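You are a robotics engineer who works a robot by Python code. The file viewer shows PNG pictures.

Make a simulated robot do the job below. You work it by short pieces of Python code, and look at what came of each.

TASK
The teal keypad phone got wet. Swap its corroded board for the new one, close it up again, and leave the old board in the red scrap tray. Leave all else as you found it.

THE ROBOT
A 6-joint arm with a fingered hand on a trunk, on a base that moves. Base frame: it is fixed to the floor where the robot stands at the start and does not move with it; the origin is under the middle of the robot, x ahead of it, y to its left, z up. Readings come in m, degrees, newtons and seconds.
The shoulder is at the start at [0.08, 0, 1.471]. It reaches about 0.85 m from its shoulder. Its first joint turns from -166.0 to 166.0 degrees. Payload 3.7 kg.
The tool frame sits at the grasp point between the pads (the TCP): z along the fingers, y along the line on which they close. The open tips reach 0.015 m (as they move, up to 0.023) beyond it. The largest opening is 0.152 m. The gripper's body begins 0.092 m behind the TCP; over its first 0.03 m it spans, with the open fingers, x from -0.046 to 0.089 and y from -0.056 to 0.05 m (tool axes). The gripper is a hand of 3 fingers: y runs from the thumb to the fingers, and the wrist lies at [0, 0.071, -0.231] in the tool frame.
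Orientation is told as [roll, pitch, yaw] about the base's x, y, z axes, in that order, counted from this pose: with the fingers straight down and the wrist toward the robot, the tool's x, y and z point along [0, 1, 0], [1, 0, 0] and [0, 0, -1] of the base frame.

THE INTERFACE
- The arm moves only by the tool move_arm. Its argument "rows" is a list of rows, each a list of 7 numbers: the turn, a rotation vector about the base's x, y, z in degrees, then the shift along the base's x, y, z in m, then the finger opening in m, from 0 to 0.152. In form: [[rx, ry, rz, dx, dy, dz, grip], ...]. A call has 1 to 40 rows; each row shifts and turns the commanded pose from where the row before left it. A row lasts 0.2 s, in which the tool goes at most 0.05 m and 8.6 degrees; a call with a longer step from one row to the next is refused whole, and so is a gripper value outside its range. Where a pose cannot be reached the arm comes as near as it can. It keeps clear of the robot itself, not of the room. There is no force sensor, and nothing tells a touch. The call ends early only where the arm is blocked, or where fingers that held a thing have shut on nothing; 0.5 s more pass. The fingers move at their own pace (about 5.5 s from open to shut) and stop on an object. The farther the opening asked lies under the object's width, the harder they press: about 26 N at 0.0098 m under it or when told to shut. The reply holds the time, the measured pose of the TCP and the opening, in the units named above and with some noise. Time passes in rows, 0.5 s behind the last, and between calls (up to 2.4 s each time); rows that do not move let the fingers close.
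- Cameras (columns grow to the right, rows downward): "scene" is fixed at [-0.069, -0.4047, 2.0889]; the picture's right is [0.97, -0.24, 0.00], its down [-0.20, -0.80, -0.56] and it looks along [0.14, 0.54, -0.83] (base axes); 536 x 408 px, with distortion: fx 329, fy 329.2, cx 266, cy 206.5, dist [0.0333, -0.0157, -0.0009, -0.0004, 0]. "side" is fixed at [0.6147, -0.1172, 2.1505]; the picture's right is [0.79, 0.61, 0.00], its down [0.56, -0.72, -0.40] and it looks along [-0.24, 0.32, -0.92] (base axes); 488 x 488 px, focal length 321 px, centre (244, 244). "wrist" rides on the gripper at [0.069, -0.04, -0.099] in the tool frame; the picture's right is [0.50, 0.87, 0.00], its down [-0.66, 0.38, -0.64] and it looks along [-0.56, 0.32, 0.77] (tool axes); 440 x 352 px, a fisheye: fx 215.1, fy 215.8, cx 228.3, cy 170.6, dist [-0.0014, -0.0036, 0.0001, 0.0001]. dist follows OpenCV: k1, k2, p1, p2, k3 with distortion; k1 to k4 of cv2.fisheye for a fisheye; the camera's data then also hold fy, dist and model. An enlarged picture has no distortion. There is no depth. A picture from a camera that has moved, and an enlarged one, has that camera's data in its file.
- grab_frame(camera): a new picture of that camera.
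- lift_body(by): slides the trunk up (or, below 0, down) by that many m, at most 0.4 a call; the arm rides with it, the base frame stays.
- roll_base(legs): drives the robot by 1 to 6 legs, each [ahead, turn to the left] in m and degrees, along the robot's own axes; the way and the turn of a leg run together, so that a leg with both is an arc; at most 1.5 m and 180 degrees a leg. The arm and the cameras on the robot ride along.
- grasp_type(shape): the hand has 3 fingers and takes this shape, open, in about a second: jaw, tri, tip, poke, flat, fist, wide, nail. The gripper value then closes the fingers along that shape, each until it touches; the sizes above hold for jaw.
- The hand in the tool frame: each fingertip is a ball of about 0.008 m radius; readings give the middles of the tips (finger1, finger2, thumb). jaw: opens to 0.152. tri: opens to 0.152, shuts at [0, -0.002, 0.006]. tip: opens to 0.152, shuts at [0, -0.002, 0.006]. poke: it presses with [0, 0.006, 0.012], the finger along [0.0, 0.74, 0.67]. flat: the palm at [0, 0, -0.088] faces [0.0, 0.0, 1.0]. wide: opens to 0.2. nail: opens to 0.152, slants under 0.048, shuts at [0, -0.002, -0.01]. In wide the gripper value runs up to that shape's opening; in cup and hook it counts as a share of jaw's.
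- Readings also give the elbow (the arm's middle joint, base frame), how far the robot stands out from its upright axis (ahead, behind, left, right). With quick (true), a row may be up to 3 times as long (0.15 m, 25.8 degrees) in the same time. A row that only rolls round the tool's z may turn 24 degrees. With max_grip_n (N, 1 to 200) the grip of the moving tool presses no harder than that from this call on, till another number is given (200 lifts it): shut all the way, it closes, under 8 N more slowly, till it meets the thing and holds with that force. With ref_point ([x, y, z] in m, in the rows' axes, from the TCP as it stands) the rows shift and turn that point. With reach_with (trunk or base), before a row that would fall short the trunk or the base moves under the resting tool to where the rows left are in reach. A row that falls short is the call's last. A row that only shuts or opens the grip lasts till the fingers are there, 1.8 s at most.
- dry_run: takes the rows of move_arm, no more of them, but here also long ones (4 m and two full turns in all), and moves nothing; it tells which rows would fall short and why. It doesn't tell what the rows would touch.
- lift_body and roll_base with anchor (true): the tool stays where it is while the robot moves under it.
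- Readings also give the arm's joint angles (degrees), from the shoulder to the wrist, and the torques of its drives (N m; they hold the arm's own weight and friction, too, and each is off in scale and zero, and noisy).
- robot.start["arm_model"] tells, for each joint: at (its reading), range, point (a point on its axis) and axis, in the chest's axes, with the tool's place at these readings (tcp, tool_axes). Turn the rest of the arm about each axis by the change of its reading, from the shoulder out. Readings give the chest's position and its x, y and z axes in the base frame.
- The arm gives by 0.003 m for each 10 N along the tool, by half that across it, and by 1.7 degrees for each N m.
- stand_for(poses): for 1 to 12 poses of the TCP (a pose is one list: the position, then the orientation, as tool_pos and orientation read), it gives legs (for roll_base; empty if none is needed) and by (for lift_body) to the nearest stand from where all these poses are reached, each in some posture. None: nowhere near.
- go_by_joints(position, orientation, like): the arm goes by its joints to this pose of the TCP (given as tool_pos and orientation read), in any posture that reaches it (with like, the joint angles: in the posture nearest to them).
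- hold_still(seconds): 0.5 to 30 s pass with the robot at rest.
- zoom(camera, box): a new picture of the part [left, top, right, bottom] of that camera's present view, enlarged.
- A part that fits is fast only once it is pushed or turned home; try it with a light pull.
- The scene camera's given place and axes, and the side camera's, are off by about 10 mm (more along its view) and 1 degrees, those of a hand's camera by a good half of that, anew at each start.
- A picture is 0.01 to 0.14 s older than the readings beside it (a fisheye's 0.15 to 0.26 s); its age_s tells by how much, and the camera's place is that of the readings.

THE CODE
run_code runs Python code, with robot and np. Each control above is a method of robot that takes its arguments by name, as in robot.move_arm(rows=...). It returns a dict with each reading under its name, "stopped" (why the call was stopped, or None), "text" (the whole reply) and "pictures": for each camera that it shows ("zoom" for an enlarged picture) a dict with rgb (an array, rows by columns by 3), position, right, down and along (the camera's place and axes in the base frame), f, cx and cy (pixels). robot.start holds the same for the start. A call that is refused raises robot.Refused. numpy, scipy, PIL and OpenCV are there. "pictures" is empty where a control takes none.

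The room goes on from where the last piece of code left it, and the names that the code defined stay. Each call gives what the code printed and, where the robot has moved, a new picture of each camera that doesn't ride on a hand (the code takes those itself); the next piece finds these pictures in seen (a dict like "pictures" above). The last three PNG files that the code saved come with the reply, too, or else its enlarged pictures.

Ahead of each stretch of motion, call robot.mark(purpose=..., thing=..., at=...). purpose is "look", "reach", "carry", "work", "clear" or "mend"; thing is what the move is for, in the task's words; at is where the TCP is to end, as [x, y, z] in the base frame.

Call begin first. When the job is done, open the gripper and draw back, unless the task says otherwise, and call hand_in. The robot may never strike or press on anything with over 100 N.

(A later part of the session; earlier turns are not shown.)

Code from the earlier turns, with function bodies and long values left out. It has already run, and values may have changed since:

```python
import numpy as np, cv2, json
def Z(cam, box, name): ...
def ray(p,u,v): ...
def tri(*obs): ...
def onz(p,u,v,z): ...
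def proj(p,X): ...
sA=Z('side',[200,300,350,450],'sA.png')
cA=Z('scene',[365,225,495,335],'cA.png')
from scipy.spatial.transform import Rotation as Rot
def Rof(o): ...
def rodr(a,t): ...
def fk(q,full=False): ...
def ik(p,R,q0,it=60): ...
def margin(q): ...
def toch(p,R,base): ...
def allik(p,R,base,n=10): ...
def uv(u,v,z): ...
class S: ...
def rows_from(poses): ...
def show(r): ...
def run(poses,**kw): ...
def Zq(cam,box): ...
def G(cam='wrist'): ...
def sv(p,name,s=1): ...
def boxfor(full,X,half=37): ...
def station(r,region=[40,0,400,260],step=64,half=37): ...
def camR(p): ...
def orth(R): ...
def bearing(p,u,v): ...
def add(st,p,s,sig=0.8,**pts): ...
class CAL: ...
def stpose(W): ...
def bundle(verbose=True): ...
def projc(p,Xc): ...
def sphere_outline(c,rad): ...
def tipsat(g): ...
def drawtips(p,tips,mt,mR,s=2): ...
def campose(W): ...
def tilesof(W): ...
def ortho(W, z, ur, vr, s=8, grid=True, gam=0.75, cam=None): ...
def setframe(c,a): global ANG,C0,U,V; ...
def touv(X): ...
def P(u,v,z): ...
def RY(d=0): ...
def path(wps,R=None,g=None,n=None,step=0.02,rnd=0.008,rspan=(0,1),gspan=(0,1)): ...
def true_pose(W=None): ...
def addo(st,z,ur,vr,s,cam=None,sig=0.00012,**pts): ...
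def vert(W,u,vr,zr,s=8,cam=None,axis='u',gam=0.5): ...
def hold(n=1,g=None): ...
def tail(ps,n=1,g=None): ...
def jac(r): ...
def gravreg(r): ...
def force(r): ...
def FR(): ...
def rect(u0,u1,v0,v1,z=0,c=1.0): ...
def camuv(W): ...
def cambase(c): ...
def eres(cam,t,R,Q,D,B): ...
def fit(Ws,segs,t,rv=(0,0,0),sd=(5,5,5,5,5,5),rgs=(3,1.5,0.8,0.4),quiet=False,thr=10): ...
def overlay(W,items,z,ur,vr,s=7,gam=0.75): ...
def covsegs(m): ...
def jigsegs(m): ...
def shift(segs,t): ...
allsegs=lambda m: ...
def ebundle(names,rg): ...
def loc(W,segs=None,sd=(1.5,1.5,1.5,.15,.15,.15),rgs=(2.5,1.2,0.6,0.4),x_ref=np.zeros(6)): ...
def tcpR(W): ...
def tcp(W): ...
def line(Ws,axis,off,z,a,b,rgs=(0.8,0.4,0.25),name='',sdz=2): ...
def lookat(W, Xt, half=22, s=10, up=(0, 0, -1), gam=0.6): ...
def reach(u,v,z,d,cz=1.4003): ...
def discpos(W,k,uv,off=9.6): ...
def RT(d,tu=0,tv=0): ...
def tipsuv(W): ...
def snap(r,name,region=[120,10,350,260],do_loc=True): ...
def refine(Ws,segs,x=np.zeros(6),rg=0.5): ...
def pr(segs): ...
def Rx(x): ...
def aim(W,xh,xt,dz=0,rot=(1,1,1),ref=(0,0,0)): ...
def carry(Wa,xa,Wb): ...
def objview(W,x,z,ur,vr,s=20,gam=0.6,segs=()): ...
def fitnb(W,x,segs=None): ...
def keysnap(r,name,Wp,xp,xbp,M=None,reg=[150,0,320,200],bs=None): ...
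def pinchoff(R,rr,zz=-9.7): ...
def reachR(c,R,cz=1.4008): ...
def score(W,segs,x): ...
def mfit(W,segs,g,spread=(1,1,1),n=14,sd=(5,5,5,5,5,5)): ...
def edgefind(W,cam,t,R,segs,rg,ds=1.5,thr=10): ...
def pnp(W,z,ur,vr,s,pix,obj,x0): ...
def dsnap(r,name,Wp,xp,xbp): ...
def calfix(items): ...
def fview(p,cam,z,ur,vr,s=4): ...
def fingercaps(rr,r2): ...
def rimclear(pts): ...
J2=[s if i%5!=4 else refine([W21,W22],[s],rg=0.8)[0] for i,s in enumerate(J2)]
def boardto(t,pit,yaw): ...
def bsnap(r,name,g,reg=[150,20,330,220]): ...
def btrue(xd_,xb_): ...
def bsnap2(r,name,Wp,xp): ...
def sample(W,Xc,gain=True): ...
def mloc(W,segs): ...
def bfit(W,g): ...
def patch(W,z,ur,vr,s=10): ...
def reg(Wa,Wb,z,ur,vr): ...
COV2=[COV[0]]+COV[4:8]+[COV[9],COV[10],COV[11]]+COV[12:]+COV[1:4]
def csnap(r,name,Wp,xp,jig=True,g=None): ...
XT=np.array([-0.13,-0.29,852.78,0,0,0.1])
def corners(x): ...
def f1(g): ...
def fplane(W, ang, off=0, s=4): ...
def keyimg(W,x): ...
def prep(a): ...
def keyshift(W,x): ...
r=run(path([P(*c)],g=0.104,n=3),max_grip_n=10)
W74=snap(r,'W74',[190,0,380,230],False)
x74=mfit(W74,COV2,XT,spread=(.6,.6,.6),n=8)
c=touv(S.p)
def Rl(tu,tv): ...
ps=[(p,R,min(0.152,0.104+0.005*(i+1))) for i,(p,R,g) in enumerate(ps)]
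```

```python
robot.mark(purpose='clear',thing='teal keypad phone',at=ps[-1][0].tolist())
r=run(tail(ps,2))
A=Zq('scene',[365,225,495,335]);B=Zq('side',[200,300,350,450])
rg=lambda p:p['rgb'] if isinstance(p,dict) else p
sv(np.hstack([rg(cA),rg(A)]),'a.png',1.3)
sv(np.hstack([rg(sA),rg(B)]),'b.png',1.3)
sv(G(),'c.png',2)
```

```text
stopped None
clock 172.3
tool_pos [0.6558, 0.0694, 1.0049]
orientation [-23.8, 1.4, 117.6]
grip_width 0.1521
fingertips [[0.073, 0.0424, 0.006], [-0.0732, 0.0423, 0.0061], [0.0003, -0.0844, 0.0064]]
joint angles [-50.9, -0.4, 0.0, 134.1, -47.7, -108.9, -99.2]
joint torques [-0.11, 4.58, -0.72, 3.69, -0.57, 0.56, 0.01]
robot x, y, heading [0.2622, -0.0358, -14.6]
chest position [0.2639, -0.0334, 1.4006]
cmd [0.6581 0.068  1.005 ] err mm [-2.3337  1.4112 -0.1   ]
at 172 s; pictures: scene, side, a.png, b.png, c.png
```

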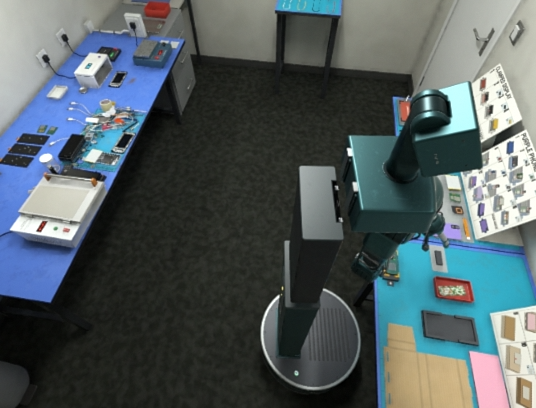

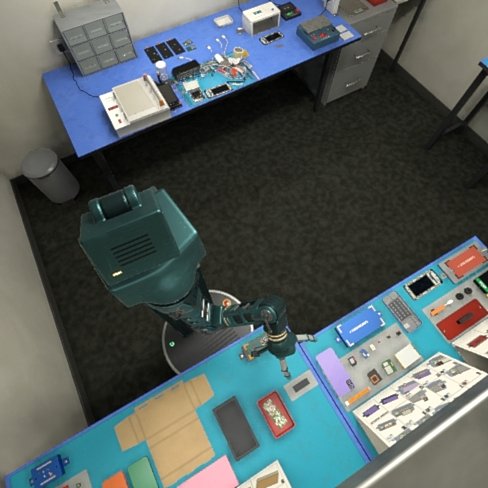

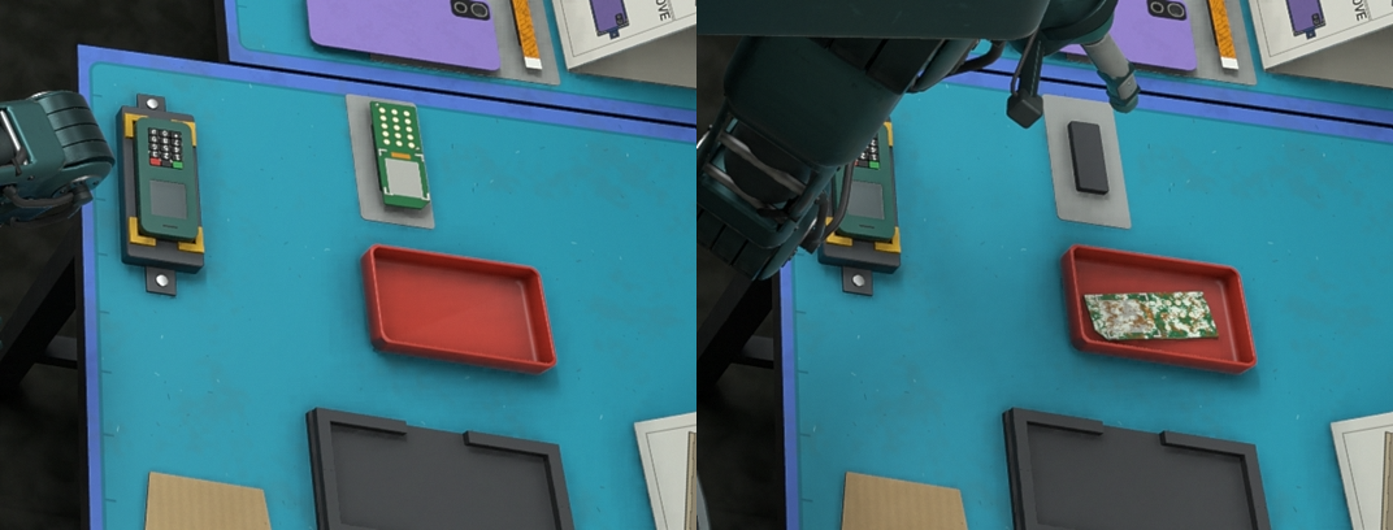

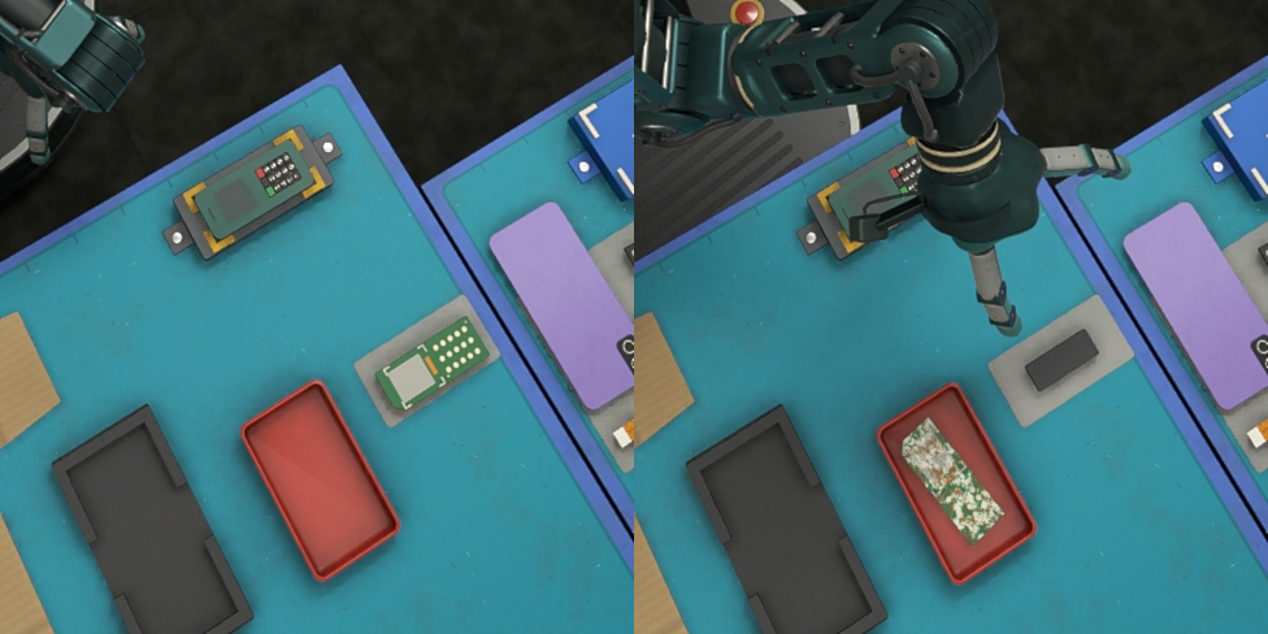

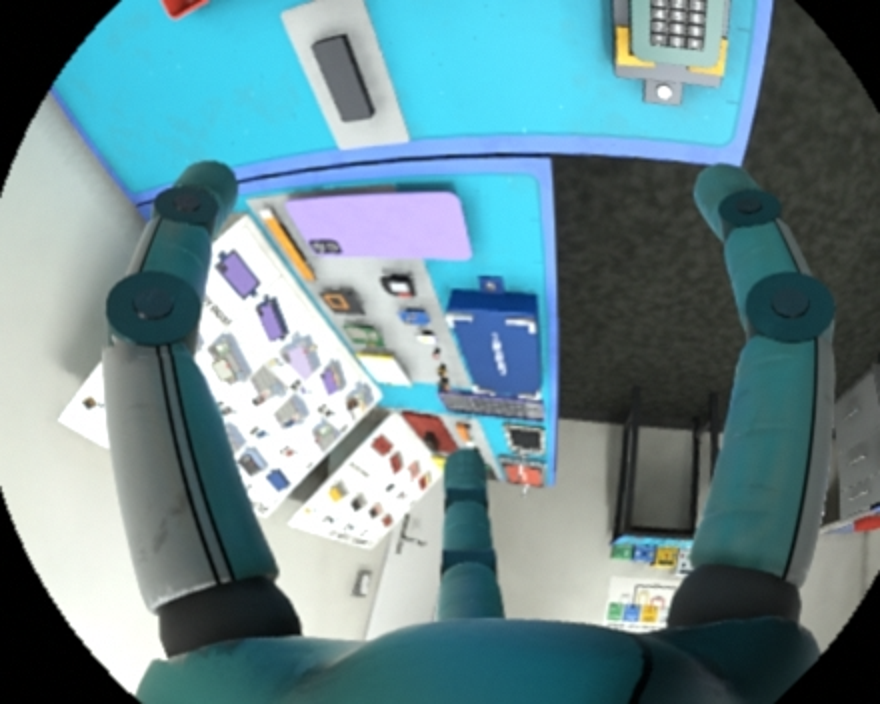

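```python
a=rg(cA);b=rg(A)
cr=lambda im:cv2.resize(im[70:235,80:170],None,fx=5,fy=5,interpolation=cv2.INTER_CUBIC)
sv(np.hstack([cr(a),cr(b)]),'a.png')
sv(Zq('scene',[376,250,410,280]),'b.png',1.6)
sv(Zq('wrist',[300,0,374,60]),'c.png',1.8)
```

```text
at 172 s; pictures: a.png, b.png, c.png
```

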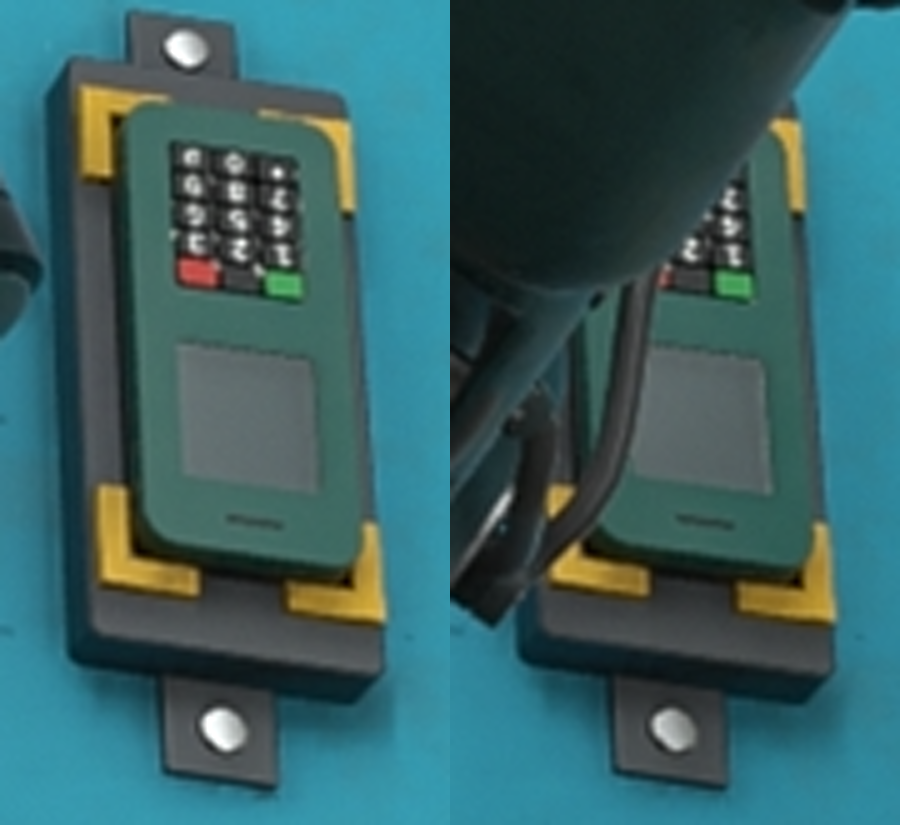

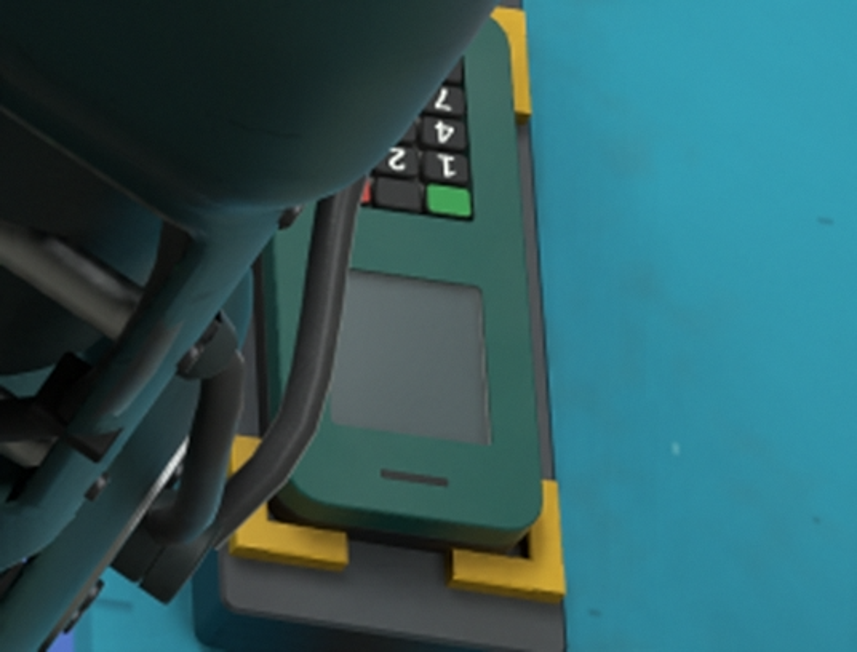

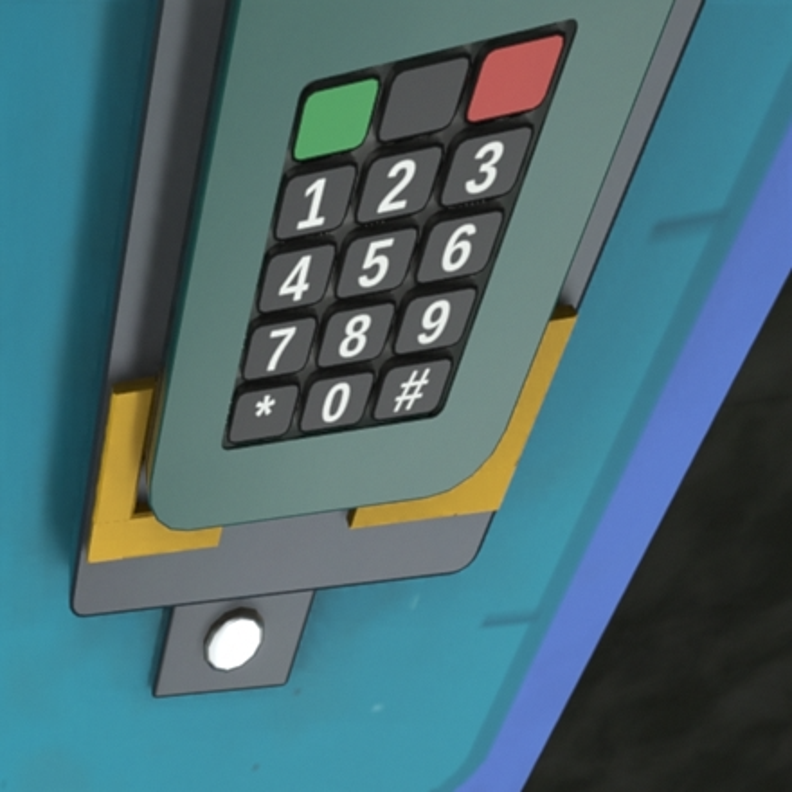

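Request:
hand_in()

```text
Handed in.
```

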